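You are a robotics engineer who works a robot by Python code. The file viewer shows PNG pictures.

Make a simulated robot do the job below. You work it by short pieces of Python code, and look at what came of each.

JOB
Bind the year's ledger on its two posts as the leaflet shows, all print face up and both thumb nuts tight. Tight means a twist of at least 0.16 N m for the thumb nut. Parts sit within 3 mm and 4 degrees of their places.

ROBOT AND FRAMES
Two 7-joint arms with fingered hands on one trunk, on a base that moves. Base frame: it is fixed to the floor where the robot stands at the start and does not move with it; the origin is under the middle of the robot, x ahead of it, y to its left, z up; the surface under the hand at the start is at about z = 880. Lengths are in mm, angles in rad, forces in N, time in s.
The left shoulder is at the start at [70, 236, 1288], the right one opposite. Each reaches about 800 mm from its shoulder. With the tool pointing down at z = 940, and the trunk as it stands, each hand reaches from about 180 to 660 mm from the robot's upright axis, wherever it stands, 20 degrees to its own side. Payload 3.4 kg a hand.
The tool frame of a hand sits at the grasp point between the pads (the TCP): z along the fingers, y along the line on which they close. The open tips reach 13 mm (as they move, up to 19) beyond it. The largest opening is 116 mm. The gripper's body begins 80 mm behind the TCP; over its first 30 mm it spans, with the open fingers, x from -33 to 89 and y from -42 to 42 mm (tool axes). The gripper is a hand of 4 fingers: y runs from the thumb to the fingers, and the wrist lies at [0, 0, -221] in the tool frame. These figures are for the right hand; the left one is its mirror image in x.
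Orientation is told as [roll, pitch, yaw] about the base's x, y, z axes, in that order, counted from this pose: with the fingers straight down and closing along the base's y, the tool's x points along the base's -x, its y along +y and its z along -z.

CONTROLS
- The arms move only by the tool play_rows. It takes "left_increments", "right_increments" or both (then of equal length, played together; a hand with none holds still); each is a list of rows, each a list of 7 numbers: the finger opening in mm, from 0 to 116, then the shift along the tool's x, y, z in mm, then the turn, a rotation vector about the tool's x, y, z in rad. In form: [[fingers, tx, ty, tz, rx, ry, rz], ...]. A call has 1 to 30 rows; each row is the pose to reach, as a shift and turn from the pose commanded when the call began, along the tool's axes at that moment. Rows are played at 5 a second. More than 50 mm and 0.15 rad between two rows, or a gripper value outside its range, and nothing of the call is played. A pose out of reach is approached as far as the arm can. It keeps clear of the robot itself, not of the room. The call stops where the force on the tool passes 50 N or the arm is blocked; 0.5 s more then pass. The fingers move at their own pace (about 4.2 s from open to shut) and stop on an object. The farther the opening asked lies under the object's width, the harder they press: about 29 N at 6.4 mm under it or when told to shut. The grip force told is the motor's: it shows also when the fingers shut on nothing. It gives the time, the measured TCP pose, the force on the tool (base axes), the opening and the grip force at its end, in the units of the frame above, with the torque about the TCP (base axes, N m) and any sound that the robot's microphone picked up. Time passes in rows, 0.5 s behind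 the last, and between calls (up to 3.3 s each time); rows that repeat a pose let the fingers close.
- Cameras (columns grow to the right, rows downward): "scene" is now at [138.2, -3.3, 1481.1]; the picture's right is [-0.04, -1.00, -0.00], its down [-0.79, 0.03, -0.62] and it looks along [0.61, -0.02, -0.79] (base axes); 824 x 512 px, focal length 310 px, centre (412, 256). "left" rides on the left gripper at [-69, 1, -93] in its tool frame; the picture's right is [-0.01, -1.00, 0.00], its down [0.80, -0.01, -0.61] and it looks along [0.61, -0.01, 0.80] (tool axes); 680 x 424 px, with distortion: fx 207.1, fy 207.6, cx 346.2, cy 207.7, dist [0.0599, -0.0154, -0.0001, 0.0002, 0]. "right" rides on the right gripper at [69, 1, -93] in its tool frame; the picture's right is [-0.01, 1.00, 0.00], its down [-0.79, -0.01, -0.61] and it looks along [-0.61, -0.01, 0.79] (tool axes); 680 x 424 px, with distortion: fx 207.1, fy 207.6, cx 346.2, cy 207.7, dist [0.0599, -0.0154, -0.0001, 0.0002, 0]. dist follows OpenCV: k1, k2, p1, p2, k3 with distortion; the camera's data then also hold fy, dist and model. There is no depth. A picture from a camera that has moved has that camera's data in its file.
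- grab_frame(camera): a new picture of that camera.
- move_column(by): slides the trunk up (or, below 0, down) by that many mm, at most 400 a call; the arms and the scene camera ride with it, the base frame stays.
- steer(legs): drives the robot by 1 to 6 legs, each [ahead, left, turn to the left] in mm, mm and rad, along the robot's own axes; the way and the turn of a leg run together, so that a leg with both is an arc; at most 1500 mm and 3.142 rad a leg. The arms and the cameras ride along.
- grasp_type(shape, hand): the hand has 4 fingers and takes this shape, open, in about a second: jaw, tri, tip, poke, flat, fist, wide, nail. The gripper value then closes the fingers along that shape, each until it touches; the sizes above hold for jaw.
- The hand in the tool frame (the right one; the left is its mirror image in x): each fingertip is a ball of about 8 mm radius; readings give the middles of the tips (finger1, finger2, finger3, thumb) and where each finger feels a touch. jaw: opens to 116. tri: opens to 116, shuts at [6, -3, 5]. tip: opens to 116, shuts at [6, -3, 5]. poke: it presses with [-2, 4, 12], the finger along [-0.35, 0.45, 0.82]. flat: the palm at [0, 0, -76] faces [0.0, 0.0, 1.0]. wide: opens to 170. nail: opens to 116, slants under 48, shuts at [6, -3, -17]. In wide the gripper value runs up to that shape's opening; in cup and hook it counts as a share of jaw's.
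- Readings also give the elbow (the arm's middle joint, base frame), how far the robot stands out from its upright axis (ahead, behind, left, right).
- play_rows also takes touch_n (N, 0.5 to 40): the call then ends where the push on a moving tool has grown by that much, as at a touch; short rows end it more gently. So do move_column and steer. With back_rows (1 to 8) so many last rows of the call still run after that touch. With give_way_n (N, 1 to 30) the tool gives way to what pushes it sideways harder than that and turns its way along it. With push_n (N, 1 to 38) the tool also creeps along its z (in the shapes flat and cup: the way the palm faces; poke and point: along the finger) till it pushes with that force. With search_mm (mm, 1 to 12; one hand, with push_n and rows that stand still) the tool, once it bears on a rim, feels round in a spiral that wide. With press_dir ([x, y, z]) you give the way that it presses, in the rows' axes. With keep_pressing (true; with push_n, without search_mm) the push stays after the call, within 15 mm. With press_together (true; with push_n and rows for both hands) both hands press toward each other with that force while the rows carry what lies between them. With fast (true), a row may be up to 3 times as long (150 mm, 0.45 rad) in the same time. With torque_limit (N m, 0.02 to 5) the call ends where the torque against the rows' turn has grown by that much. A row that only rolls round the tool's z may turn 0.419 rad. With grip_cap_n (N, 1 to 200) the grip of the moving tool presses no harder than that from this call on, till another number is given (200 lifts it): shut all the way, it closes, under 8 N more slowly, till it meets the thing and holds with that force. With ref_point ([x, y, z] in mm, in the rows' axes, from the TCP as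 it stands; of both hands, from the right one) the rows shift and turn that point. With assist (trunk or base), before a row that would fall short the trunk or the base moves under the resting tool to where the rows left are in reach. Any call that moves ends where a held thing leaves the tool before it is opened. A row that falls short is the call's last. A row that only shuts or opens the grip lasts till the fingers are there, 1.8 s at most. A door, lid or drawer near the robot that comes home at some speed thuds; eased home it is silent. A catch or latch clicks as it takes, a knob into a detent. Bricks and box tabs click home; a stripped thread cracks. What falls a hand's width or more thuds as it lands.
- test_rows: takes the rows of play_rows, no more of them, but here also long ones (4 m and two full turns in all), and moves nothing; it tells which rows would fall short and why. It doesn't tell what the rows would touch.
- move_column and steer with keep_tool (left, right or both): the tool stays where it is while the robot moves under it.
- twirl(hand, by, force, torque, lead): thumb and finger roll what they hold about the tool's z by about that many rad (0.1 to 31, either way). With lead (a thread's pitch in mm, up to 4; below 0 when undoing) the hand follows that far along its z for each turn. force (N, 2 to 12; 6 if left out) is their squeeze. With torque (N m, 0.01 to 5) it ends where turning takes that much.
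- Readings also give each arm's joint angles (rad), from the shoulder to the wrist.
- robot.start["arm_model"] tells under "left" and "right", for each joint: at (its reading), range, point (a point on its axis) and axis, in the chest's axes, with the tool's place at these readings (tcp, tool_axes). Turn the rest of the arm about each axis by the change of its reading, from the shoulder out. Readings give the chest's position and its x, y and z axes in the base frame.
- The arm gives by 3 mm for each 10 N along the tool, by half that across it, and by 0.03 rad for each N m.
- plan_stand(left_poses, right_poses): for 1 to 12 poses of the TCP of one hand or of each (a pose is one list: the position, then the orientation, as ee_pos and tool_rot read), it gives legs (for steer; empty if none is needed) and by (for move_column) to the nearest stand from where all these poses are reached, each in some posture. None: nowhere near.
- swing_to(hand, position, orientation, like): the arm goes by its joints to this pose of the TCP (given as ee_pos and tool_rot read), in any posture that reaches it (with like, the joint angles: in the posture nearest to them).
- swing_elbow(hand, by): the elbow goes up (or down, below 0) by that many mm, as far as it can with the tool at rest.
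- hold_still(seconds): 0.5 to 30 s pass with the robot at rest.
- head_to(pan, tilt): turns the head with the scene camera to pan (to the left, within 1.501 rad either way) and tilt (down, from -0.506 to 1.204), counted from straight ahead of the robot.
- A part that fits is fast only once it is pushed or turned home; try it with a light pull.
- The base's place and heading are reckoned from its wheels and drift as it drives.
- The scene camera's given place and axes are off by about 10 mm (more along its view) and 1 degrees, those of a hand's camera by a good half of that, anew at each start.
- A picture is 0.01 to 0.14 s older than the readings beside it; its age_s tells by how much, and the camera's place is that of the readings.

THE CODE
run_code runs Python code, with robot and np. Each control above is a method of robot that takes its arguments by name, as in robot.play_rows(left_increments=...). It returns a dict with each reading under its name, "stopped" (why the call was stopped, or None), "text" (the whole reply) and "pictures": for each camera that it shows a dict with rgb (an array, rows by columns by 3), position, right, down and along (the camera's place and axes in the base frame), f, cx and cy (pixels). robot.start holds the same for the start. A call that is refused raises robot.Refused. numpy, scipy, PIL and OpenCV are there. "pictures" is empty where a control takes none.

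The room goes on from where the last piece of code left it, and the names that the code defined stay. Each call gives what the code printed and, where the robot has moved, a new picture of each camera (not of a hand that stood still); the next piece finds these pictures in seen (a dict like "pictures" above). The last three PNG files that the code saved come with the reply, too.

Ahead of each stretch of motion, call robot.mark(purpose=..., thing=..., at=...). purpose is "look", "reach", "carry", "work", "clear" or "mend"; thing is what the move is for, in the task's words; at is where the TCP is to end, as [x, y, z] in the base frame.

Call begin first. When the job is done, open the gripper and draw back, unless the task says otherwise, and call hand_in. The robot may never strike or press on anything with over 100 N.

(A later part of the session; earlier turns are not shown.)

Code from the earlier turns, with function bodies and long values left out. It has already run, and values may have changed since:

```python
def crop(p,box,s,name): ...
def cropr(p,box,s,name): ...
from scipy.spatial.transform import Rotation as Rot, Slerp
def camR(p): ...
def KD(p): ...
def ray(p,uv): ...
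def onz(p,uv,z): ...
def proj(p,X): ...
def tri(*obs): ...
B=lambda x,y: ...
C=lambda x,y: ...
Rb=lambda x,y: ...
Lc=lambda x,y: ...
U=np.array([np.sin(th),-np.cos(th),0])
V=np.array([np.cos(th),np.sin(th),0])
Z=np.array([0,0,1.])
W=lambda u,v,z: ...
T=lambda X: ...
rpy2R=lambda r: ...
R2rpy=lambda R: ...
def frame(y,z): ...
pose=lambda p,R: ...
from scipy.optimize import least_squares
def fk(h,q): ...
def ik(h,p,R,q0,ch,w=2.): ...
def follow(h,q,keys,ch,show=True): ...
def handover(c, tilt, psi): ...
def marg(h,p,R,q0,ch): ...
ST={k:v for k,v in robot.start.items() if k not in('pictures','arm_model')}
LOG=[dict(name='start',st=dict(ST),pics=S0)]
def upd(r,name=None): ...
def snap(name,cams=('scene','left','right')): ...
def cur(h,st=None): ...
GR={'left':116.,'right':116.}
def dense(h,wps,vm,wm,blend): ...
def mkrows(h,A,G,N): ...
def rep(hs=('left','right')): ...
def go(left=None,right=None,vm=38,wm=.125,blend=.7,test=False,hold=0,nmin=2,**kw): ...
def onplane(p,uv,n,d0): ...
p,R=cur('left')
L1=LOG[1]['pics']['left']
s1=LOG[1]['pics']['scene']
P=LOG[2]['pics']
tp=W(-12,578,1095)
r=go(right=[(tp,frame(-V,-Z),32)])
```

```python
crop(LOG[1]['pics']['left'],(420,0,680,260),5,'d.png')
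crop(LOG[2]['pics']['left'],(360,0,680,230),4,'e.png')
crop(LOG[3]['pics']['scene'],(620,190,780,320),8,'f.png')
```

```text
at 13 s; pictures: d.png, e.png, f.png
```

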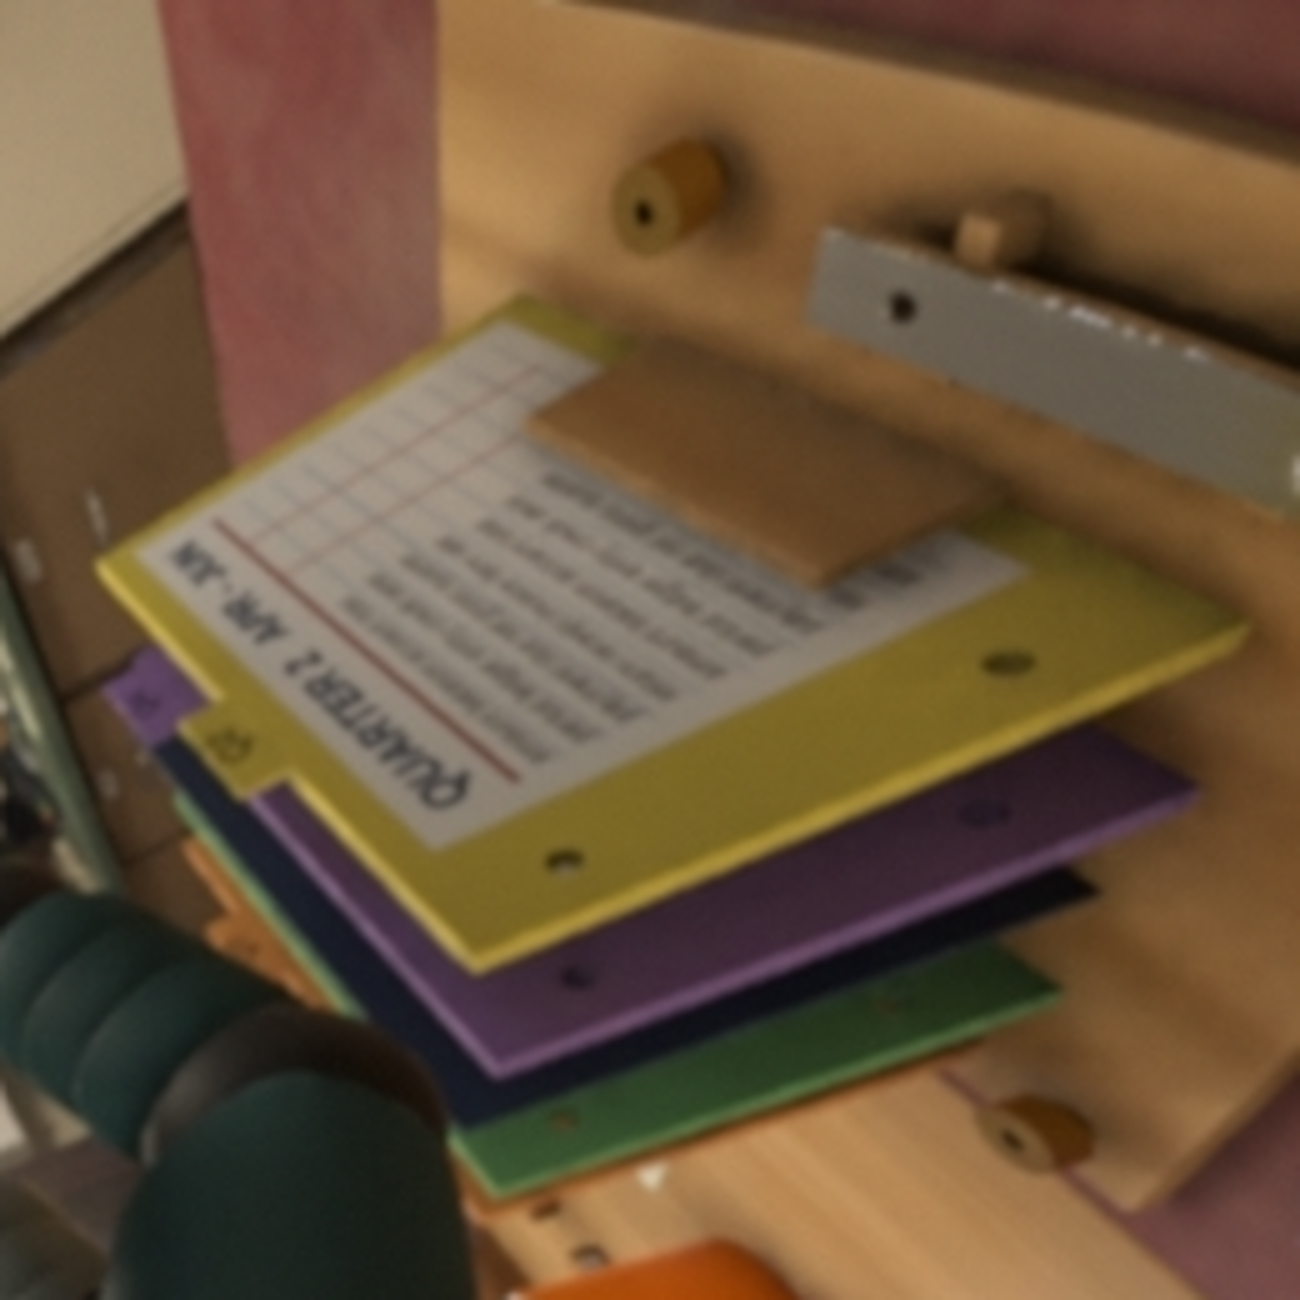

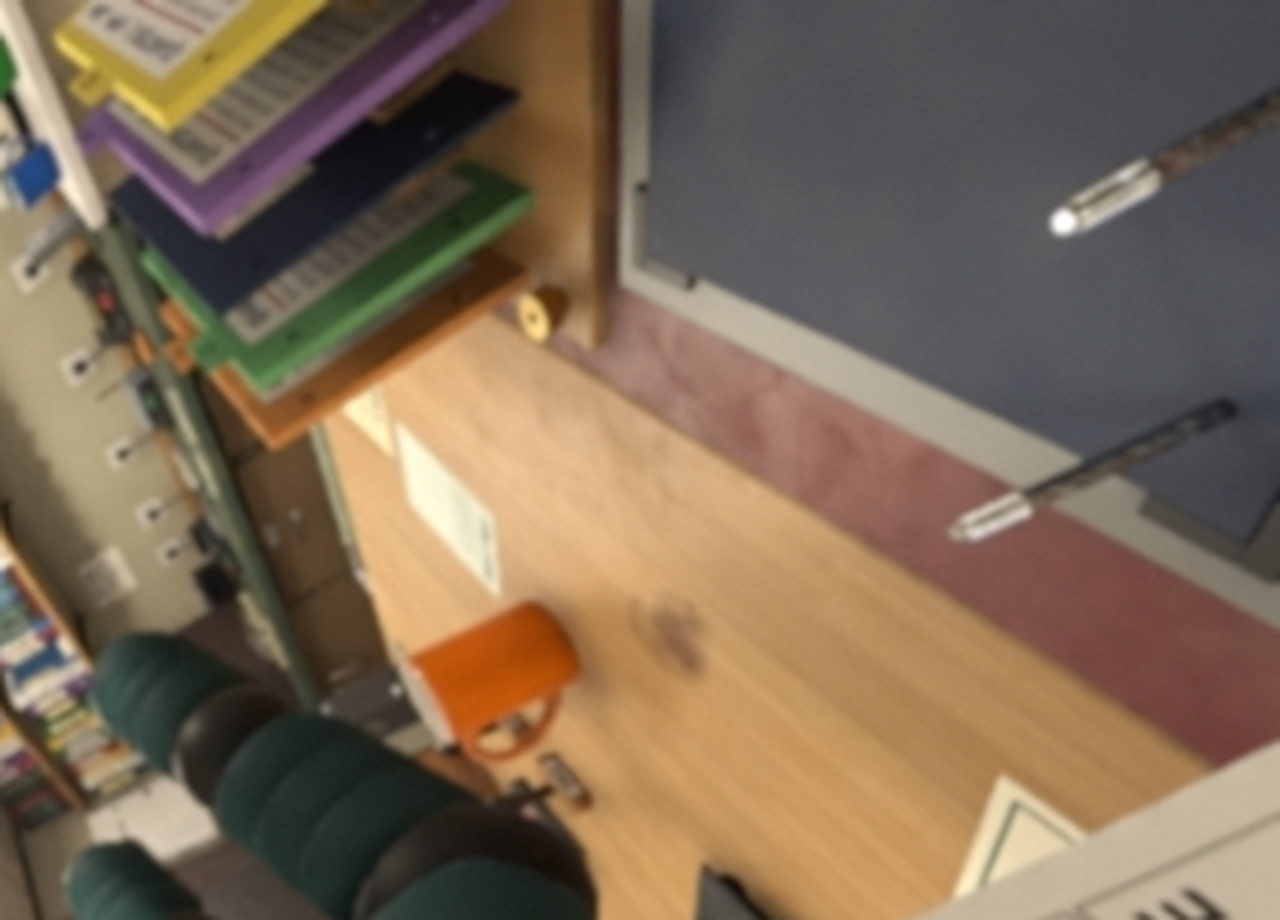

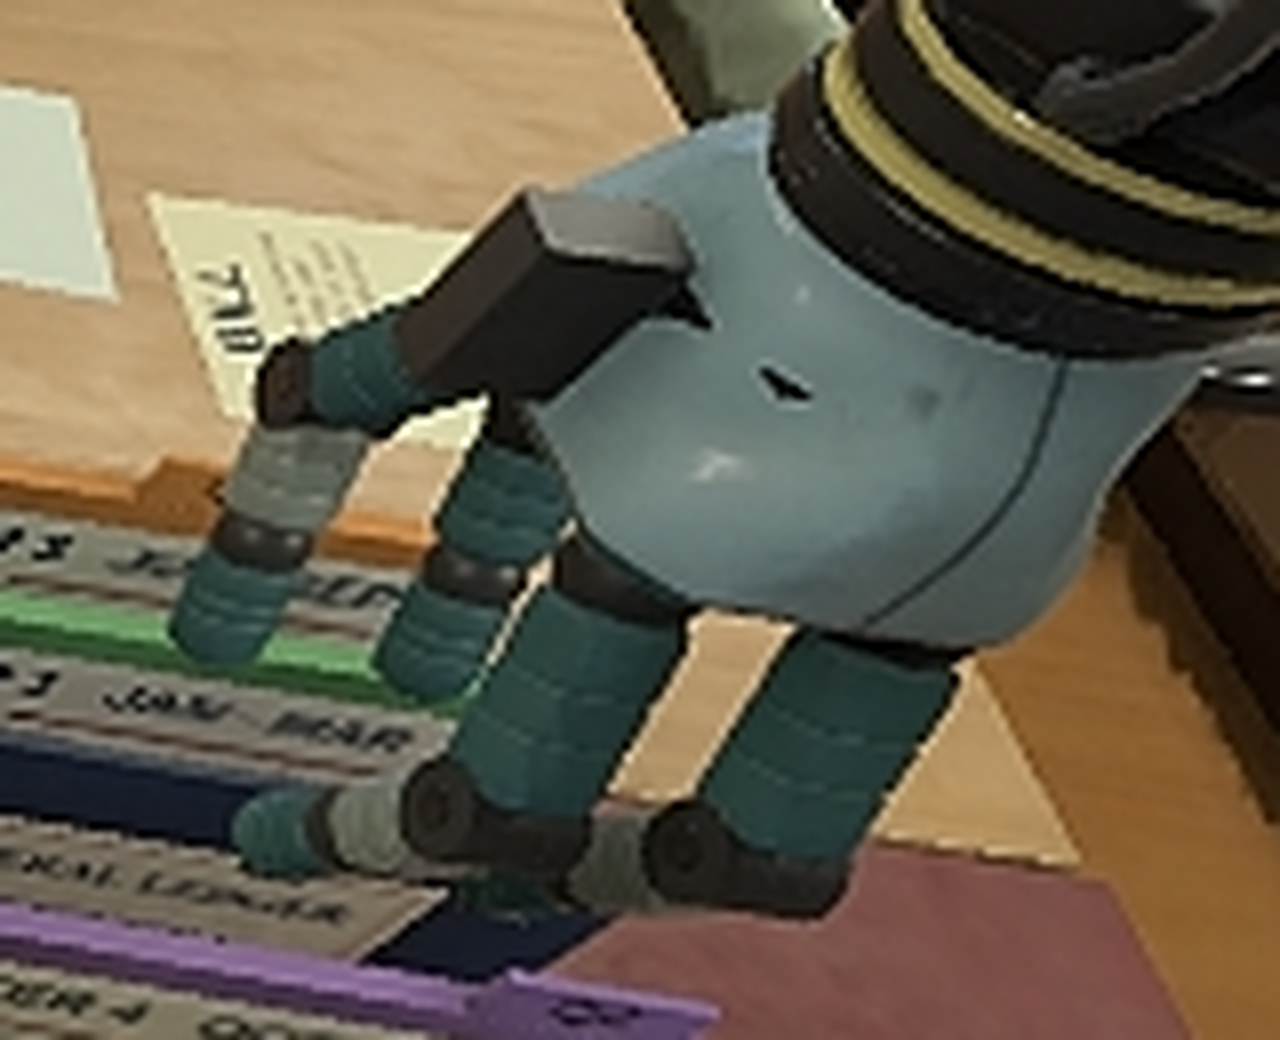

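```python
OBS=[]  # (snap,cam,name,uv)
def add(i,cam,f,**pts):
    for n,xy in pts.items():
        OBS[:]=[o for o in OBS if o[:3]!=(i,cam,n)];OBS.append((i,cam,n,np.array(f(*xy),float)))
cm=lambda x0,y0,s:(lambda x,y:(x0+x/s,y0+y/s))
add(0,'scene',B,nut1=(621,850),barh1=(208,769),barh2=(423,809),brdNL=(76,843),brdNR=(916,1003),brdFR=(912,414),brdFL=(237,316),yTL=(251,452),yTR=(903,560),yh1=(291,513),yh2=(287,650),nut2=(277,330),ph1=(291,416),oh1=(379,183),yLTL=(343,491),yLTR=(868,572),cTR=(917,348),gTL=(303,195),oTL=(343,130),oTR=(900,202),gTR=(879,277))
add(0,'right',Rb,nut1=(539,789),barh1=(186,686),barh2=(372,735),brdNL=(52,750),brdNR=(795,968),brdFR=(925,373),yTL=(124,410),yTR=(735,552),yh1=(196,464),yh2=(281,574),ph1=(246,367),gh1=(359,217),yLTL=(228,449),cTR=(812,326),gTL=(309,162),gTR=(808,257),oTL=(379,103),oTR=(850,190))
add(0,'left',Lc,nut1=(760,590),barh1=(319,436),barh2=(562,514),brdNL=(100,514),brdNR=(902,754),yTL=(940,235),yTLb=(988,174),yBL=(446,232),jNR=(98,326))
add(1,'scene',C,jNR=(922,735),jFR=(1083,260),p1b=(282,452),p2b=(386,266))
add(0,'scene',C,jNL=(80,579))
add(1,'left',Lc,nut1=(643,212),barh2=(901,307),yTL=(474,958),yTR=(97,566),yh1=(565,862),yh2=(1008,663),yBL=(1248,625),nut2=(1012,1138),brdFL=(1130,1212),ph1=(577,976),ph2=(985,812),gh1=(565,1118),yLTL=(438,849),yLTR=(135,551))
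add(2,'scene',cm(510,230,6),nut1=(783,987),barh1=(250,867),barh2=(526,925),brdNL=(97,961),brdNR=(1178,1191),brdFL=(87,229),yTL=(424,555),yTLb=(421,530),yTR=(1291,710),yh1=(437,607),yh2=(323,716),nut2=(157,259),ph1=(391,467),ph2=(284,583),gh1=(360,233),oh1=(372,133),yLTL=(527,598),yLTR=(1228,722),cTR=(1192,405),pTL=(377,409),pTLb=(375,390),gTL=(345,171),gTR=(1086,291),oTL=(361,76),oTR=(1066,181))
add(2,'scene',cm(370,250,8),jNL=(78,694),jNR=(1130,912),jFR=(1140,257),jFL=(248,103),p1b=(277,525),p2b=(339,268),p1t=(272,429),p2t=(339,163))
add(2,'right',lambda x,y:(530-x/6,195-y/6),jNL=(80,636),jNR=(966,932),jFR=(1141,230),jFL=(468,66),p1b=(316,462),p2b=(474,217),p1t=(229,415),p2t=(409,151))
add(2,'right',cm(70,0,5),barh1=(1272,73),yTL=(1155,295),yTLb=(1149,344),nut2=(1215,824),brdFL=(1265,864),pTL=(1168,526),pTLb=(1161,562),gh1=(1094,791),oh1=(1062,904),cTR=(132,450),gTR=(276,640),oTR=(302,786),gTL=(1125,842),oTL=(1088,954))
add(2,'left',cm(360,0,4),nut2=(533,317),p1t=(1063,222),p2t=(957,533),p2b=(1224,409),jFR=(619,284),yh1=(210,57),gh1=(292,340),oh1=(307,398),ph1=(245,165),yLTL=(162,77))
add(3,'right',cm(240,0,4),nut1=(806,286),pTL=(468,991),pTLb=(439,991),jFR=(217,869),jFL=(274,1181),jNL=(573,1183),p1b=(488,1156),p2b=(356,1155),p2t=(351,1235))
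FT=[]  # fingertip sightings: (snap,cam,hand,point in tool,uv)
f=cm(240,0,4)
for pt,xy in [((19,-24,5),(257,703)),((19,24,5),(639,706)),((-19,-24,5),(283,924)),((-19,24,5),(601,923))]: FT.append((3,'right','right',np.array(pt,float),np.array(f(*xy))))
f=cm(360,0,4)
for pt,xy in [((-19,-26,5),(152,693)),((19,-26,5),(117,892))]: FT.append((2,'left','left',np.array(pt,float),np.array(f(*xy))))
f=cm(620,190,8)
for pt,xy in [((-19,-24,5),(218,622)),((19,-24,5),(424,657)),((-19,24,5),(283,832))]: FT.append((3,'scene','right',np.array(pt,float),np.array(f(*xy))))
for pt,xy in [((19,-26,5),(607,545)),((-19,-26,5),(617,760))]: FT.append((1,'scene','left',np.array(pt,float),np.array(C(*xy))))
CAMS=['scene','left','right'];CAL={c:np.zeros(6) for c in CAMS};VOFF={};BOFF={};PTS={}
GROUP=lambda i:0 if i<2 else 1
def fastproj(p,R,o,X):
    c=(np.atleast_2d(X)-o)@R;x=c[:,0]/c[:,2];y=c[:,1]/c[:,2]
    if 'dist' in p:
        k1,k2,p1,p2,_=p['dist'];r2=x*x+y*y;s=1+k1*r2+k2*r2*r2
        x,y=x*s+2*p1*x*y+p2*(r2+2*x*x),y*s+p1*(r2+2*y*y)+2*p2*x*y
    return np.c_[p['f']*x+p['cx'],p.get('fy',p['f'])*y+p['cy']]
rv=lambda v:Rot.from_rotvec(v).as_matrix()
def bfix(b,X): return (np.array(X)-BC)@rv([0,0,b[2]]).T+BC+[b[0],b[1],0]
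BC=np.array([200.,260,0])
def campose(i,c,cal,vo,bo):
    p=LOG[i]['pics'][c];R=camR(p);d=cal[c]+vo.get((i,c),0);o=p['position']+R@d[:3];R=R@rv(d[3:])
    b=bo.get(GROUP(i),np.zeros(3));return rv([0,0,b[2]])@R,bfix(b,o)
def cp(i,c):
    if i<0:i+=len(LOG)
    R,o=campose(i,c,CAL,VOFF,BOFF);p=dict(LOG[i]['pics'][c]);p.update(position=o,right=R[:,0],down=R[:,1],along=R[:,2]);return p
def extra(P):
    z=lambda n:P[n][2]
    return np.array([z('jNL')-z('jNR'),z('jNL')-z('jFR'),z('jNL')-z('jFL'),z('brdNL')-z('brdNR'),z('brdNL')-z('brdFL'),z('brdNL')-z('brdFR'),z('nut1')-z('nut2'),z('p1t')-z('p2t'),z('p1b')-z('p2b'),*(P['p1t']-P['p1b'])[:2],*(P['p2t']-P['p2b'])[:2],z('barh1')-z('barh2')]+[z('yTL')-z(n) for n in('yTR','yTLb','pTL','pTLb','gTL','gTR','oTL','oTR')])/.15
def ba(ref=1,show=True):
    names=sorted({o[2] for o in OBS});views=sorted({o[:2] for o in OBS}|{o[:2] for o in FT});gs=sorted({GROUP(i) for i,c in views}-{ref})
    for n in names:
        if n not in PTS: PTS[n]=tri(*[(cp(i,c),uv) for i,c,m,uv in OBS if m==n])[0]
    byv={v:[o for o in OBS if o[:2]==v] for v in views};ftv={v:[o for o in FT if o[:2]==v] for v in views}
    ftX={v:[cur(h,LOG[i]['st'])[0]+cur(h,LOG[i]['st'])[1]@pt for i,c,h,pt,uv in ftv[v]] for v in views}
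    def un(x):
        cal={c:x[6*k:6*k+6] for k,c in enumerate(CAMS)};j=18
        vo={v:x[j+6*k:j+6*k+6] for k,v in enumerate(views)};j+=6*len(views)
        bo={g:x[j+3*k:j+3*k+3] for k,g in enumerate(gs)};j+=3*len(gs)
        return cal,vo,bo,{n:x[j+3*k:j+3*k+3] for k,n in enumerate(names)}
    def F(x,out=False):
        cal,vo,bo,P=un(x);res=[]
        for v in views:
            R,o=campose(*v,cal,vo,bo);p=LOG[v[0]]['pics'][v[1]]
            if byv[v]:
                e=fastproj(p,R,o,np.array([P[o_[2]] for o_ in byv[v]]))-np.array([o_[3] for o_ in byv[v]]);res.append(e.ravel()/.35)
                if out:print(v,'rms',np.sqrt((e**2).mean()).round(2),[(o_[2],ee.round(1)) for o_,ee in zip(byv[v],e) if abs(ee).max()>.9])
            if ftv[v]:
                e=fastproj(p,R,o,bfix(bo.get(GROUP(v[0]),np.zeros(3)),ftX[v]))-np.array([o_[4] for o_ in ftv[v]]);res.append(e.ravel()/(1. if v[1]=='scene' else 2.))
                if out:print(v,'tips',e.round(1).tolist())
            res.append(vo[v]/np.array([.4,.4,.4,.0015,.0015,.0015]))
        for c in CAMS:res.append(cal[c]/np.array([8,8,8,.015,.015,.015]))
        for g in gs:res.append(bo[g]/np.array([8,8,.015]))
        res.append(extra(P));return np.concatenate(res)
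    x0=np.concatenate([CAL[c] for c in CAMS]+[VOFF.get(v,np.zeros(6)) for v in views]+[BOFF.get(g,np.zeros(3)) for g in gs]+[PTS[n] for n in names])
    s=least_squares(F,x0,x_scale='jac',max_nfev=12);s=least_squares(F,s.x,x_scale='jac',loss='soft_l1',f_scale=2,max_nfev=12)
    cal,vo,bo,P=un(s.x);CAL.update(cal);VOFF.update(vo);BOFF.clear();BOFF.update(bo);PTS.update(P)
    if show:F(s.x,True);print(CAL,BOFF)
ba()
for n in PTS:print(n,T(PTS[n]).round(1))
```

```text
(0, 'left') rms 0.26 []
(0, 'right') rms 0.28 []
(0, 'scene') rms 0.2 []
(1, 'left') rms 0.24 []
(1, 'scene') rms 0.2 []
(1, 'scene') tips [[-0.3, -0.3], [-0.9, 0.3]]
(2, 'left') rms 0.25 [('gh1', array([ 0.2, -0.9]))]
(2, 'left') tips [[0.8, -1.4], [0.3, 0.1]]
(2, 'right') rms 0.26 []
(2, 'scene') rms 0.23 []
(3, 'right') rms 0.28 []
(3, 'right') tips [[-1.0, -0.4], [0.4, -0.8], [0.1, 0.2], [-0.3, 0.8]]
(3, 'scene') tips [[-0.2, 0.3], [0.6, 0.0], [-0.2, 0.2]]
{'scene': array([ 5.631,  8.368, -5.482, -0.004,  0.009,  0.011]), 'left': array([-2.015,  0.313, -7.732,  0.001, -0.004,  0.001]), 'right': array([-3.069, -4.074,  4.395,  0.002,  0.007, -0.012])} {0: array([0.93 , 2.574, 0.006])}
barh1 [-116.6  477.5  899.7]
barh2 [-36.6 477.2 899.7]
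brdFL [-158.4  723.1  887. ]
brdFR [140.3 723.7 886.9]
brdNL [-159.   444.7  886.9]
brdNR [140.  443.6 886.9]
cTR [ 101.9  612.5 1029. ]
gTL [-117.8  653.8 1022.8]
gTR [  91.4  653.1 1022.9]
gh1 [-104.   653.5  996.1]
jFL [-445.   675.9  891.6]
jFR [-185.8  674.8  891.6]
jNL [-445.5  487.3  891.6]
jNR [-186.5  485.7  891.6]
nut1 [ 34.4 474.1 900.7]
nut2 [-135.5  703.2  900.8]
oTL [-109.9  695.4 1022.8]
oTR [  98.8  695.2 1022.9]
oh1 [-95.7 696.8 995.8]
p1b [-406.9  541.4  896.6]
p1t [-406.9  541.4  945.9]
p2b [-406.6  621.3  896.6]
p2t [-406.6  621.3  945.9]
pTL [-118.9  567.6 1022.9]
pTLb [-118.4  575.6 1022.9]
ph1 [-104.2  567.2  996.2]
ph2 [-104.4  568.1  915.1]
yBL [-110.7  524.8  889.3]
yLTL [ -78.6  524.4 1011.7]
yLTR [  91.6  523.7 1012.6]
yTL [-110.7  524.5 1022.9]
yTLb [-110.8  532.6 1022.8]
yTR [  99.2  524.2 1022.9]
yh1 [-96.7 524.6 995.9]
yh2 [-96.9 524.2 916.2]
at 13 s; pictures: none, as the robot has not moved
```

```python
s2=cp(2,'scene');f=cm(510,230,6)
for n,v0,u0,a,b in [('Q2',524.4,-110.7,(768,585),(934,612)),('Q4',567.6,-118.6,(1046,496),(1206,524)),('Q1',653.5,-118,(490,166),(624,184)),('Q3',696.5,-110.3,(793,105),(924,125))]:
    print(n,T(onplane(s2,f(*a),V,v0))-[u0,0,0],T(onplane(s2,f(*b),V,v0))-[u0,0,0])
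print('slot wall',T(onplane(s2,f(462,740),V,521)),T(onplane(s2,f(808,803),V,521)))
print('cover TL',T(onplane(s2,f(388,276),V,612.5)),T(onplane(s2,f(403,339),V,612.5)),T(onplane(s2,f(222,494),V,612.5)))
p,R=cur('right');r3=cp(3,'right');f=cm(240,0,4)
for n,uv,x in [('pip',(515,223),31),('dip',f(742,778),19),('dip',f(683,1010),-19),('dip',f(203,1003),-19)]:
    print(n,(R.T@(onplane(r3,uv,R[:,0],p@R[:,0]+x)-p)).round(1))
def secaxes(psi,phi):
    psi,phi=np.radians([psi,phi]);er=np.cos(psi)*U-np.sin(psi)*V;fw=np.cross(Z,er)
    eu=np.cos(phi)*Z+np.sin(phi)*fw;return er,eu,np.cross(er,eu)
ch=(np.array(ST['chest position']),np.array(ST['chest axes']).T)
for psi,phi,c in [(45,0,W(-200,520,1110)),(45,25,W(-230,500,1090)),(60,35,W(-240,490,1080)),(30,15,W(-230,520,1090))]:
    er,eu,en=secaxes(psi,phi);print(psi,phi)
    follow('right',np.array(ST['right_joint angles']),[('grasp',W(26,571.6,1015),frame(-V,-Z)),('up',W(0,571.6,1170),frame(-V,-Z)),('ho',c+40*er+59*eu,frame(en,-eu)),('orange up',W(10,700,1170),frame(-V,-Z))],ch)
    follow('left',np.array(ST['left_joint angles']),[('pre',c-35*er+50*en,frame(-eu,-en)),('ho',c-35*er-12*en,frame(-eu,-en)),('above',W(-350,581,950),frame(-V,-Z)),('place',W(-350,581,888),frame(-V,-Z))],ch)
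```

```text
Q2 [  77.423  524.4   1038.566] [ 116.065  524.4   1039.704]
Q4 [ 164.821  567.6   1036.728] [ 203.805  567.6   1036.272]
Q1 [  35.728  653.5   1036.672] [  73.306  653.5   1037.821]
Q3 [ 122.546  696.5   1037.746] [ 160.201  696.5   1037.439]
slot wall [-59.323 521.    923.947] [ 38.211 521.    925.824]
cover TL [-112.631  612.5   1027.848] [-96.458 612.5   998.372] [-113.749  612.5    890.297]
pip [ 31.   42.5 -43.4]
dip [ 19.   31.4 -11.7]
dip [-19.   32.5 -11.2]
dip [-19.  -32.8 -10.2]
45 0
right grasp [-0.62  1.25  0.59  2.08 -1.82  1.66  0.57] err 0.0 0.0 elbow [ 166.  301. 1217.]
right up [-0.54  1.5   0.91  2.07 -1.44  1.93  0.72] err 0.0 0.0 elbow [ 166.  340. 1282.]
right ho [-0.48  2.    0.84  2.38 -1.08  1.5   2.1 ] err 0.0 0.0 elbow [ 116.  392. 1399.]
right orange up [-0.63  2.04  0.62  1.46 -1.19  1.55  0.42] err 0.0 0.0 elbow [ 108.  411. 1386.]
left pre [ 1.4   0.4  -2.1   2.21 -0.77 -0.96 -1.13] err 0.0 0.1 elbow [-697.  364. 1229.]
left ho [ 1.28  0.27 -1.93  1.99 -0.7  -0.83 -1.21] err 0.0 0.0 elbow [-663.  374. 1201.]
left above [ 1.42 -0.01 -1.76  1.25  1.48 -1.34 -2.11] err 0.0 0.0 elbow [-589.  406. 1242.]
left place [ 1.27 -0.06 -1.78  1.12  1.38 -1.27 -2.16] err 0.0 0.0 elbow [-575.  398. 1204.]
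45 25
right grasp [-0.62  1.25  0.59  2.08 -1.82  1.66  0.57] err 0.0 0.0 elbow [ 166.  301. 1217.]
right up [-0.54  1.5   0.91  2.07 -1.44  1.93  0.72] err 0.0 0.0 elbow [ 166.  340. 1282.]
right ho [-0.57  1.85  0.7   2.23 -0.89  1.39  1.81] err 0.0 0.0 elbow [ 136.  387. 1356.]
right orange up [-0.6   2.05  0.57  1.46 -1.17  1.54  0.41] err 0.0 0.0 elbow [ 107.  411. 1391.]
left pre [ 0.61  0.5  -1.18  2.41 -2.84  1.03  0.56] err 0.8 0.8 elbow [-695.  260. 1088.]
left ho [ 0.52  0.29 -1.12  2.17 -2.84  0.98  0.38] err 5.8 5.8 elbow [-640.  264. 1061.]
left above [ 1.03 -0.04 -1.26  1.25 -2.18  1.67  0.92] err 0.0 0.0 elbow [-576.  377. 1157.]
left place [ 1.08 -0.05 -1.5   1.12 -2.06  1.44  0.92] err 0.0 0.0 elbow [-574.  380. 1162.]
60 35
right grasp [-0.62  1.25  0.59  2.08 -1.82  1.66  0.57] err 0.0 0.0 elbow [ 166.  301. 1217.]
right up [-0.54  1.5   0.91  2.07 -1.44  1.93  0.72] err 0.0 0.0 elbow [ 166.  340. 1282.]
right ho [-0.57  1.57  0.65  2.33 -0.97  1.34  2.02] err 0.0 0.0 elbow [ 162.  352. 1291.]
right orange up [-0.61  2.05  0.59  1.46 -1.18  1.54  0.41] err 0.0 0.0 elbow [ 107.  411. 1390.]
left pre [ 1.34  0.63 -1.56  2.27 -2.23  0.71  0.54] err 0.0 0.0 elbow [-744.  328. 1235.]
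left ho [ 1.23  0.43 -1.57  2.08 -2.34  0.71  0.54] err 0.0 0.0 elbow [-700.  353. 1202.]
left above [ 1.28 -0.   -1.58  1.25 -1.84  1.47  1.01] err 0.0 0.0 elbow [-591.  398. 1210.]
left place [ 1.2  -0.05 -1.68  1.12 -1.87  1.34  0.97] err 0.0 0.0 elbow [-576.  392. 1188.]
30 15
right grasp [-0.62  1.25  0.59  2.08 -1.82  1.66  0.57] err 0.0 0.0 elbow [ 166.  301. 1217.]
right up [-0.54  1.5   0.91  2.07 -1.44  1.93  0.72] err 0.0 0.0 elbow [ 166.  340. 1282.]
right ho [-0.61  2.06  0.76  2.17 -0.93  1.4   1.62] err 0.0 0.0 elbow [ 103.  412. 1396.]
right orange up [-0.6   2.06  0.57  1.46 -1.17  1.53  0.41] err 0.0 0.0 elbow [ 106.  411. 1392.]
left pre [-0.84 -0.38 -0.72  2.37 -2.84  0.74 -1.06] err 22.4 25.5 elbow [-395.    3. 1107.]
left ho [-0.54 -0.38 -0.65  2.13 -2.84  0.69 -0.89] err 32.3 32.3 elbow [-412.   64. 1064.]
left above [ 1.4  -0.01 -1.74  1.25 -1.68  1.36  1.03] err 0.0 61.2 elbow [-590.  405. 1238.]
left place [ 1.27 -0.06 -1.77  1.12 -1.77  1.28  0.98] err 0.0 0.0 elbow [-575.  397. 1202.]
at 13 s; pictures: none, as the robot has not moved
```

```python
for psi,phi,c in [(60,50,W(-240,490,1080)),(70,50,W(-250,500,1080))]:
    er,eu,en=secaxes(psi,phi);print(psi,phi)
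    follow('right',np.array(ST['right_joint angles']),[('up',W(0,571.6,1170),frame(-V,-Z)),('ho',c+40*er+59*eu,frame(en,-eu))],ch)
    follow('left',np.array(ST['left_joint angles']),[('pre',c-35*er+50*en,frame(-eu,-en)),('ho',c-35*er-12*en,frame(-eu,-en)),('above',W(-350,581,950),frame(-V,-Z))],ch)
RD=frame(-V,-Z);tp=W(26,571.6,1015)
robot.mark(purpose='reach',thing='section Q4',at=list(tp))
r=go(right=[(W(26,571.6,1060),RD,20),(tp,RD,20,.5)],vm=25,touch_n=6)
P=snap('purple pre-close')
crop(P['right'],(240,100,480,330),4,'c.png')
```

```text
60 50
right up [-0.4   1.49  0.78  2.06 -1.45  1.94  0.72] err 0.0 0.0 elbow [ 165.  342. 1278.]
right ho [-0.55  1.43  0.5   2.2  -0.85  1.37  1.78] err 0.0 0.0 elbow [ 166.  333. 1255.]
left pre [ 1.63  0.44 -1.62  2.14 -1.86  0.89  0.52] err 0.0 0.0 elbow [-706.  365. 1301.]
left ho [ 1.53  0.29 -1.69  1.98 -2.    0.84  0.54] err 0.0 0.0 elbow [-670.  386. 1274.]
left above [ 1.4  -0.01 -1.74  1.25 -1.68  1.36  1.03] err 0.0 0.0 elbow [-590.  405. 1238.]
70 50
right up [-0.4   1.49  0.78  2.06 -1.45  1.94  0.72] err 0.0 0.0 elbow [ 165.  342. 1278.]
right ho [-0.57  1.28  0.57  2.3  -0.98  1.32  1.99] err 0.0 0.0 elbow [ 166.  309. 1223.]
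left pre [ 1.56  0.46 -1.56  2.01 -1.64  0.88  0.09] err 0.0 0.0 elbow [-710.  363. 1286.]
left ho [ 1.47  0.31 -1.63  1.87 -1.77  0.82  0.13] err 0.0 0.0 elbow [-674.  382. 1261.]
left above [ 1.4  -0.01 -1.74  1.25 -1.68  1.36  1.03] err 0.0 0.0 elbow [-590.  405. 1238.]
right uvz [  25.5  571.4 1014.9] y [ 0.004 -1.     0.   ] z [ 0.002  0.    -1.   ] F [-0.1 -0.1 -1. ] M [ 0.06 -0.03  0.01] w 20.0 gf 0.0 q [-0.5   1.18  0.53  2.09 -1.88  1.73  0.55]
stopped None t 16.9
snap 4 purple pre-close
at 17 s; pictures: scene, right, c.png
```

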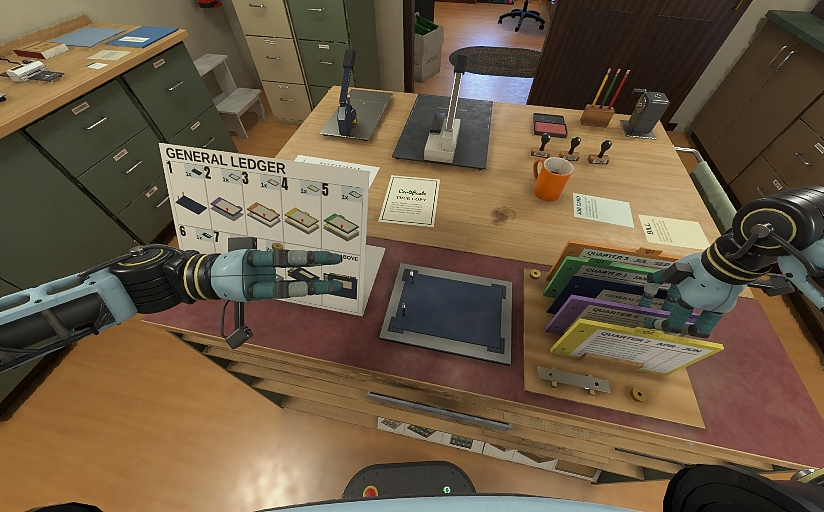

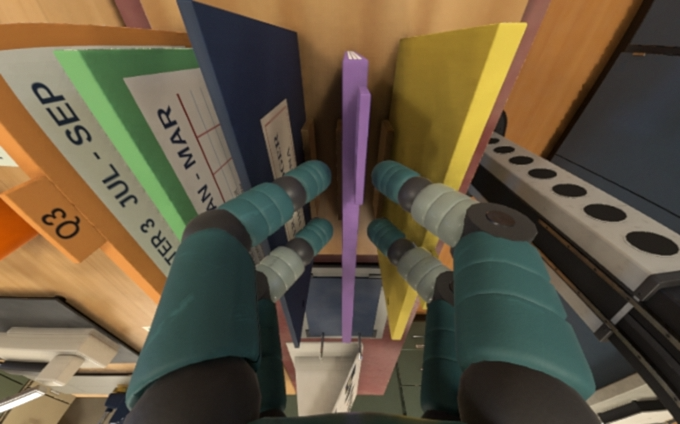

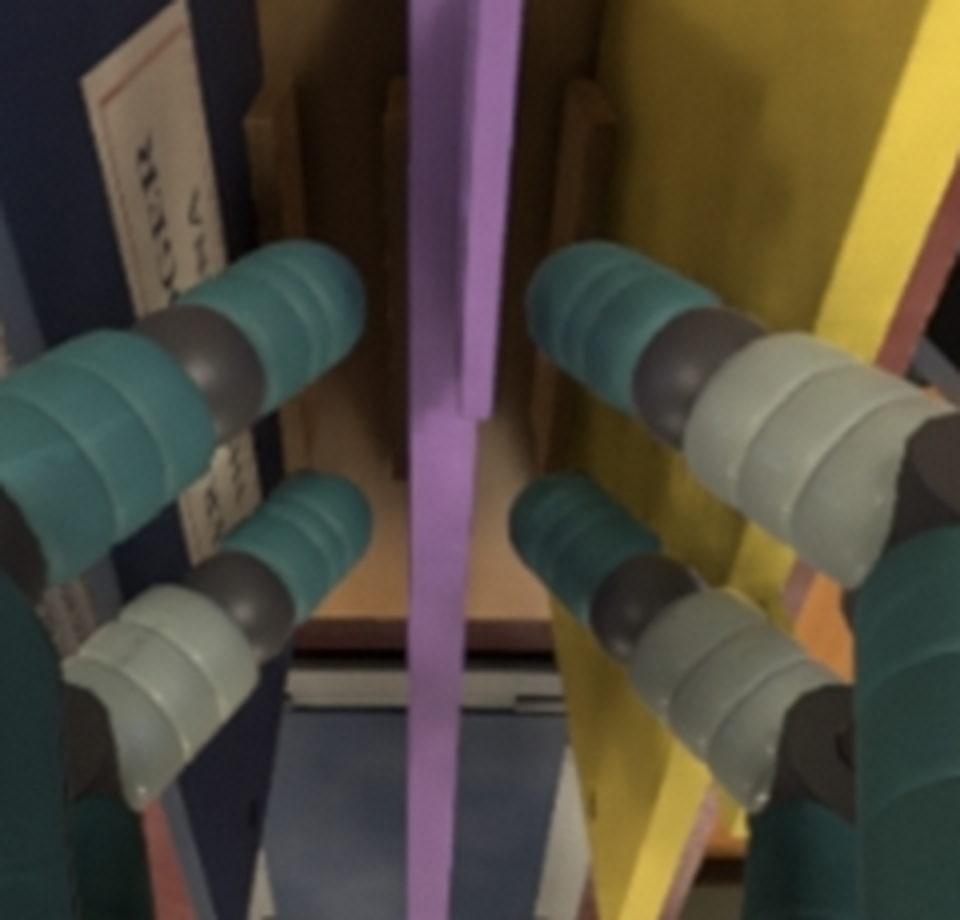

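```python
def grip(h,g,n=2,**kw):
    r=upd(robot.play_rows(**{h+'_increments':[[g,0,0,0,0,0,0]]*n},**kw));GR[h]=g;rep([h]);print({k:v for k,v in r.items() if k.startswith(h) and('touch' in k or 'tips' in k)});return r
r=grip('right',0);print(r['text'])
tp=W(26,571.6,1175)
robot.mark(purpose='carry',thing='section Q4',at=list(tp))
r=go(right=[(W(26,571.6,1060),None,0,.5),(tp,None,0)],vm=30,hold=2)
P=snap('purple lifted')
crop(P['scene'],(560,60,824,380),4,'c.png')
```

```text
right uvz [  26.6  571.2 1014.8] y [ 0.004 -1.     0.   ] z [ 0.002  0.    -1.   ] F [ 0.4  0.1 -0.2] M [-0.05  0.01  0.  ] w 5.4 gf 29.0 q [-0.5   1.17  0.53  2.09 -1.88  1.73  0.55]
stopped None t 18.4
{'right_fingertips': [[18.5, 8.9, 4.1], [-18.8, 9.3, 4.3], [-18.5, -7.4, 3.3], [19.3, -8.0, 3.2]], 'right_touch': [[19.3, 5.6, 3.9], [-19.4, 3.5, 3.8], [-19.0, -4.8, 4.1], [19.2, -3.0, 2.7]]}
time: 18.4
left_ee_pos: [562.1, 355.7, 1149.9]
left_tool_rot: [1.568, 0.61, 3.139]
left_ft_force: [-0.5, -0.8, 0.0]
left_mean force: [-0.18, -0.13, 0.1]
left_wrist_torque: [0.0, 0.02, 0.0]
left_width: 34.2
left_grip_force: 0.2
left_shape: jaw
left_fingertips: [[-18.7, 26.0, 4.5], [18.9, 25.7, 5.2], [18.7, -26.1, 5.5], [-18.4, -26.2, 5.4]]
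left_joint angles: [0.902, 1.367, -1.33, 2.128, -0.07, 0.82, 0.572]
left_elbow: [336.5, 763.0, 1245.0]
right_ee_pos: [546.6, -167.8, 1014.8]
right_tool_rot: [0.0, 0.002, 1.323]
right_ft_force: [0.0, -0.4, -0.2]
right_mean force: [-0.15, 0.19, 0.05]
right_wrist_torque: [0.02, 0.05, 0.0]
right_width: 5.4
right_grip_force: 29.0
right_shape: jaw
right_fingertips: [[18.5, 8.9, 4.1], [-18.8, 9.3, 4.3], [-18.5, -7.4, 3.3], [19.3, -8.0, 3.2]]
right_touch: [[19.3, 5.6, 3.9], [-19.4, 3.5, 3.8], [-19.0, -4.8, 4.1], [19.2, -3.0, 2.7]]
right_joint angles: [-0.503, 1.173, 0.527, 2.087, -1.881, 1.731, 0.545]
right_elbow: [248.5, -228.9, 1195.5]
right joints allow a turn about the tool's z of: [2.443, -3.491]
trunk travel left (down, up): [-796.0, 144.0]
robot x, y, heading: [203.5, 262.7, 0.002]
stands out: [420.0, 263.0, 565.0, 563.0]
chest position: [204.0, 264.4, 1288.9]
chest axes: [[1.0, 0.0022, -0.0016], [-0.0022, 1.0, 0.0004], [0.0016, -0.0004, 1.0]]
head pan, tilt: [-0.037, 0.906]
right uvz [  25.   572.6 1175.2] y [ 0.004 -1.     0.   ] z [ 0.004  0.    -1.   ] F [ 0.2 -0.  -2. ] M [-0.02 -0.06 -0.01] w 5.5 gf 29.4 q [-0.37  1.42  0.81  2.04 -1.5   2.02  0.65]
stopped None t 20.9
snap 5 purple lifted
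at 21 s; pictures: scene, right, c.png
```

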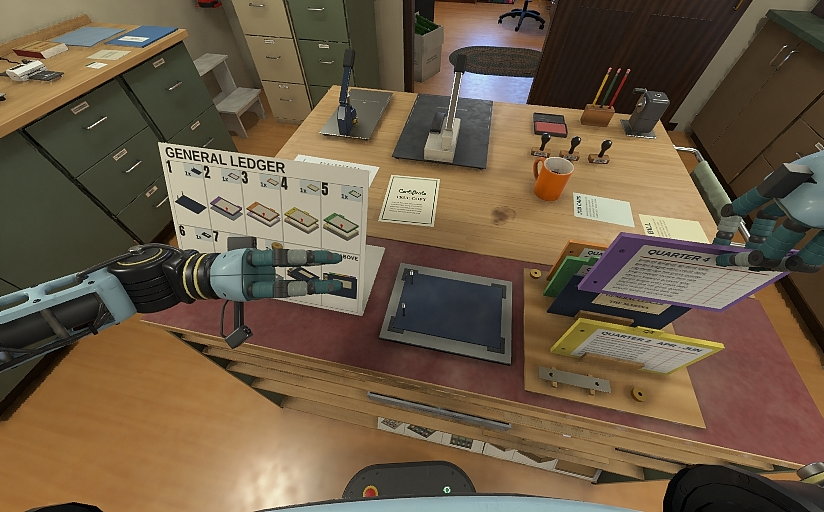

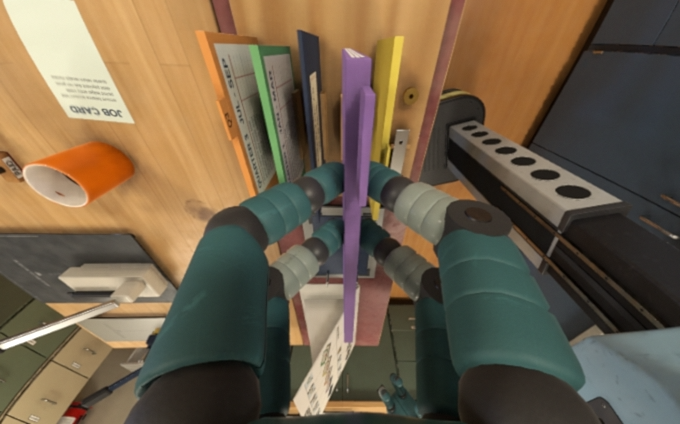

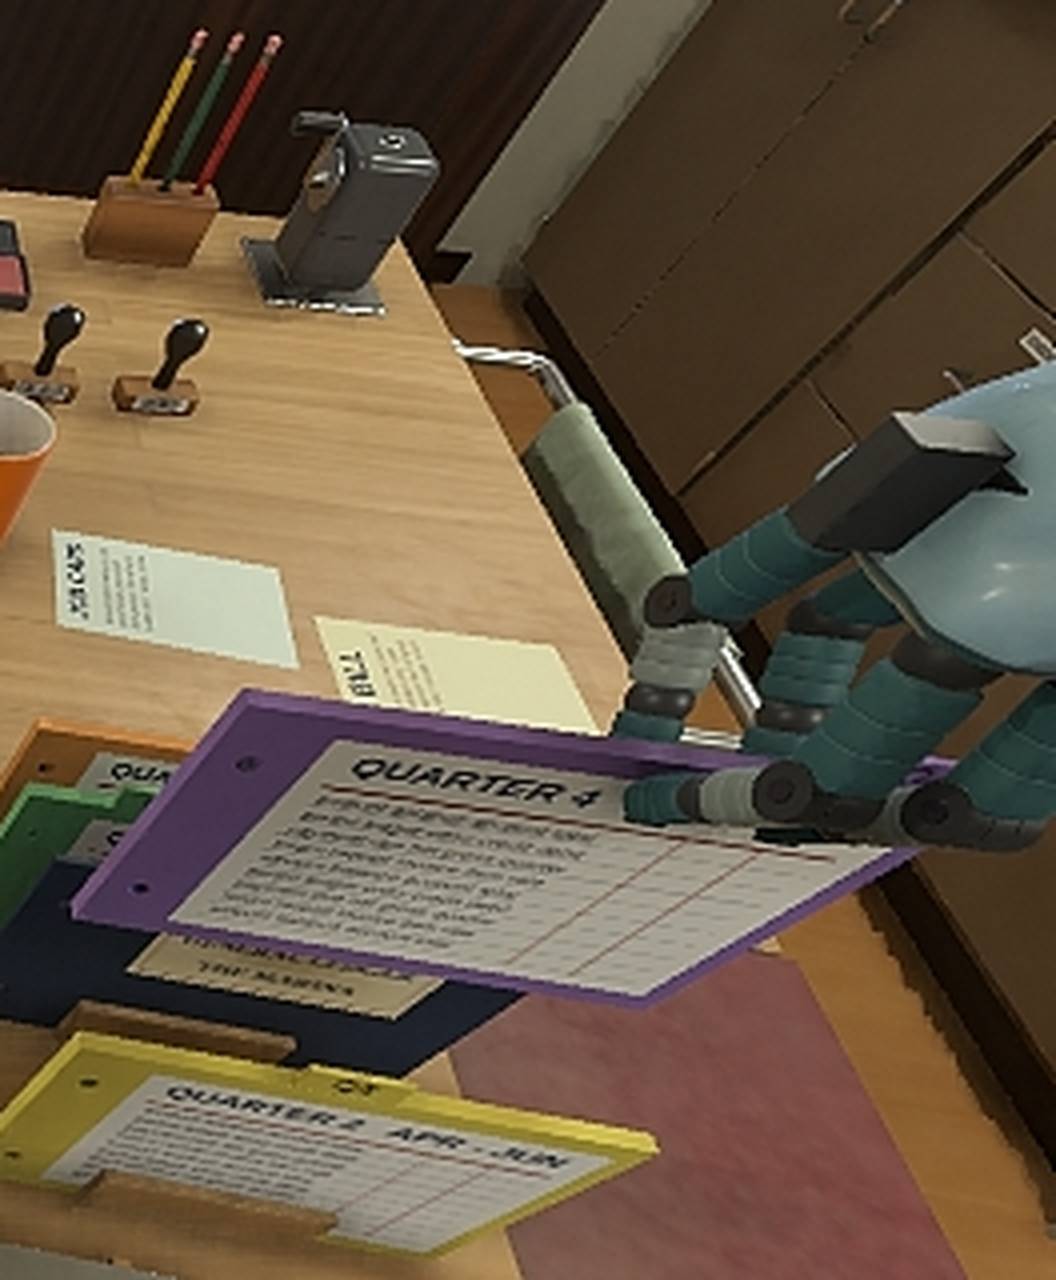

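```python
er,eu,en=secaxes(60,45);HC=W(-240,495,1100)
RRh=frame(en,-eu);RLh=frame(-eu,-en)
mid=lambda A,B,s=.5:Slerp([0,1],Rot.from_matrix([A,B]))(s).as_matrix()
pr=HC+40*er+59*eu;pl=HC-35*er+50*en
p0=cur('right')[0];via=(p0+pr)/2;via[2]=1180
robot.mark(purpose='carry',thing='section Q4',at=list(pr))
r=upd(robot.grasp_type(shape='wide',hand='left'));GR['left']=170;print(ST['left_fingertips'],ST['left_width'])
wl=[(pl,RLh,160)];wr=[(via,mid(RD,RRh),0),(pr,RRh,0)]
go(left=wl,right=wr,test=True)
```

```text
[[-19.1, 91.0, -11.7], [18.8, 91.6, -11.9], [19.1, -91.6, -11.9], [-19.4, -90.8, -10.9]] 165.6
23 rows; every row is in reach
left fingertips at the last pose, as now bent (base frame): [[563.0, 230.0, 1079.0], [526.0, 220.0, 1078.0], [561.0, 94.0, 1210.0], [598.0, 104.0, 1208.0]]
right fingertips at the last pose, as now bent (base frame): [[491.0, 62.0, 1146.0], [528.0, 72.0, 1146.0], [531.0, 60.0, 1134.0], [494.0, 49.0, 1134.0]]
at 22 s; pictures: scene, left
```

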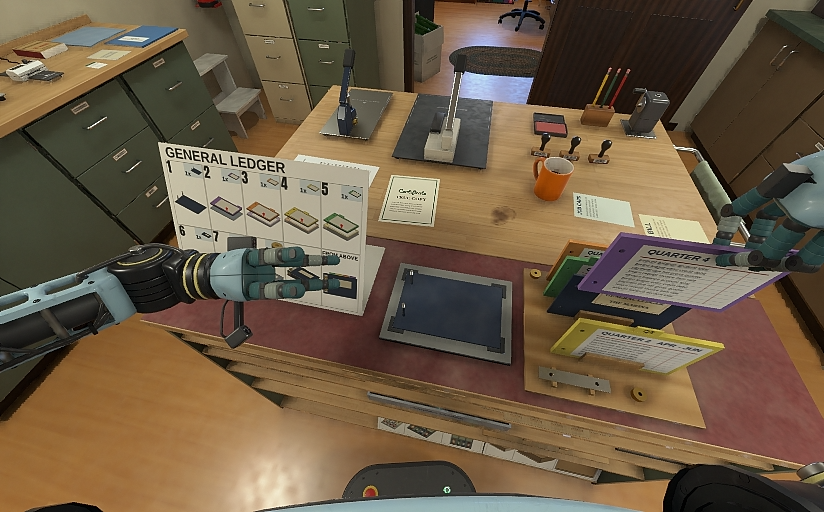

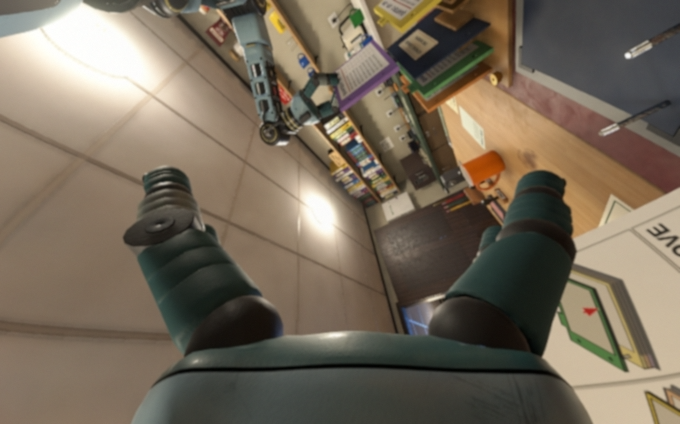

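```python
def rowposes(h,rows):
    p0,Ra=cur(h);return [(p0+Ra@np.array(r[1:4]),Ra@rv(r[4:7])) for r in rows]
def boxd(X,c,R,hs): return np.linalg.norm(np.maximum(abs((X-c)@R)-hs,0),axis=-1)
Al,Gl=dense('left',wl,38,.125,.7);Ar,Gr=dense('right',wr,38,.125,.7);ds=[]
for (a,Ra),(b,Rb_) in zip(rowposes('left',mkrows('left',Al,Gl,23)),rowposes('right',mkrows('right',Ar,Gr,23))):
    X=a+np.array([[x,y,-12] for x in(-19,19) for y in(-92,92)]+[[-80,0,-93]])@Ra.T
    ds.append(round(boxd(X,b+Rb_@[-40,0,59],Rb_,np.array([105,4,67])).min()-10))
print(ds)
if min(ds)>20:
    r=go(left=wl,right=wr);print(ST['left_fingertips'])
    P=snap('purple at handover')
    crop(P['scene'],(380,130,720,400),4,'c.png');crop(P['left'],(0,0,680,424),2,'d.png')
```

```text
[380, 367, 346, 324, 302, 280, 257, 235, 213, 191, 170, 149, 130, 113, 98, 87, 76, 66, 60, 57, 54, 53, 53]
left uvz [-290.   508.2 1135.9] y [-0.611 -0.352 -0.709] z [ 0.615  0.353 -0.705] F [ 0.3  0.4 -0.1] M [ 0.03  0.01 -0.01] w 160.0 gf 0.0 q [ 1.63  0.51 -1.61  2.19 -1.9   0.81  0.53]
right uvz [-182.5  481.4 1141.7] y [-0.611 -0.352  0.709] z [-0.614 -0.354 -0.705] F [ 0.8  0.5 -1.6] M [-0.02 -0.08  0.  ] w 5.3 gf 28.8 q [-0.58  1.49  0.64  2.24 -0.84  1.4   1.88]
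stopped None t 27.8
[[-18.0, 88.3, -8.8], [19.2, 88.9, -9.8], [19.4, -88.2, -9.3], [-18.5, -88.9, -9.4]]
snap 6 purple at handover
at 28 s; pictures: scene, right, left, c.png, d.png
```

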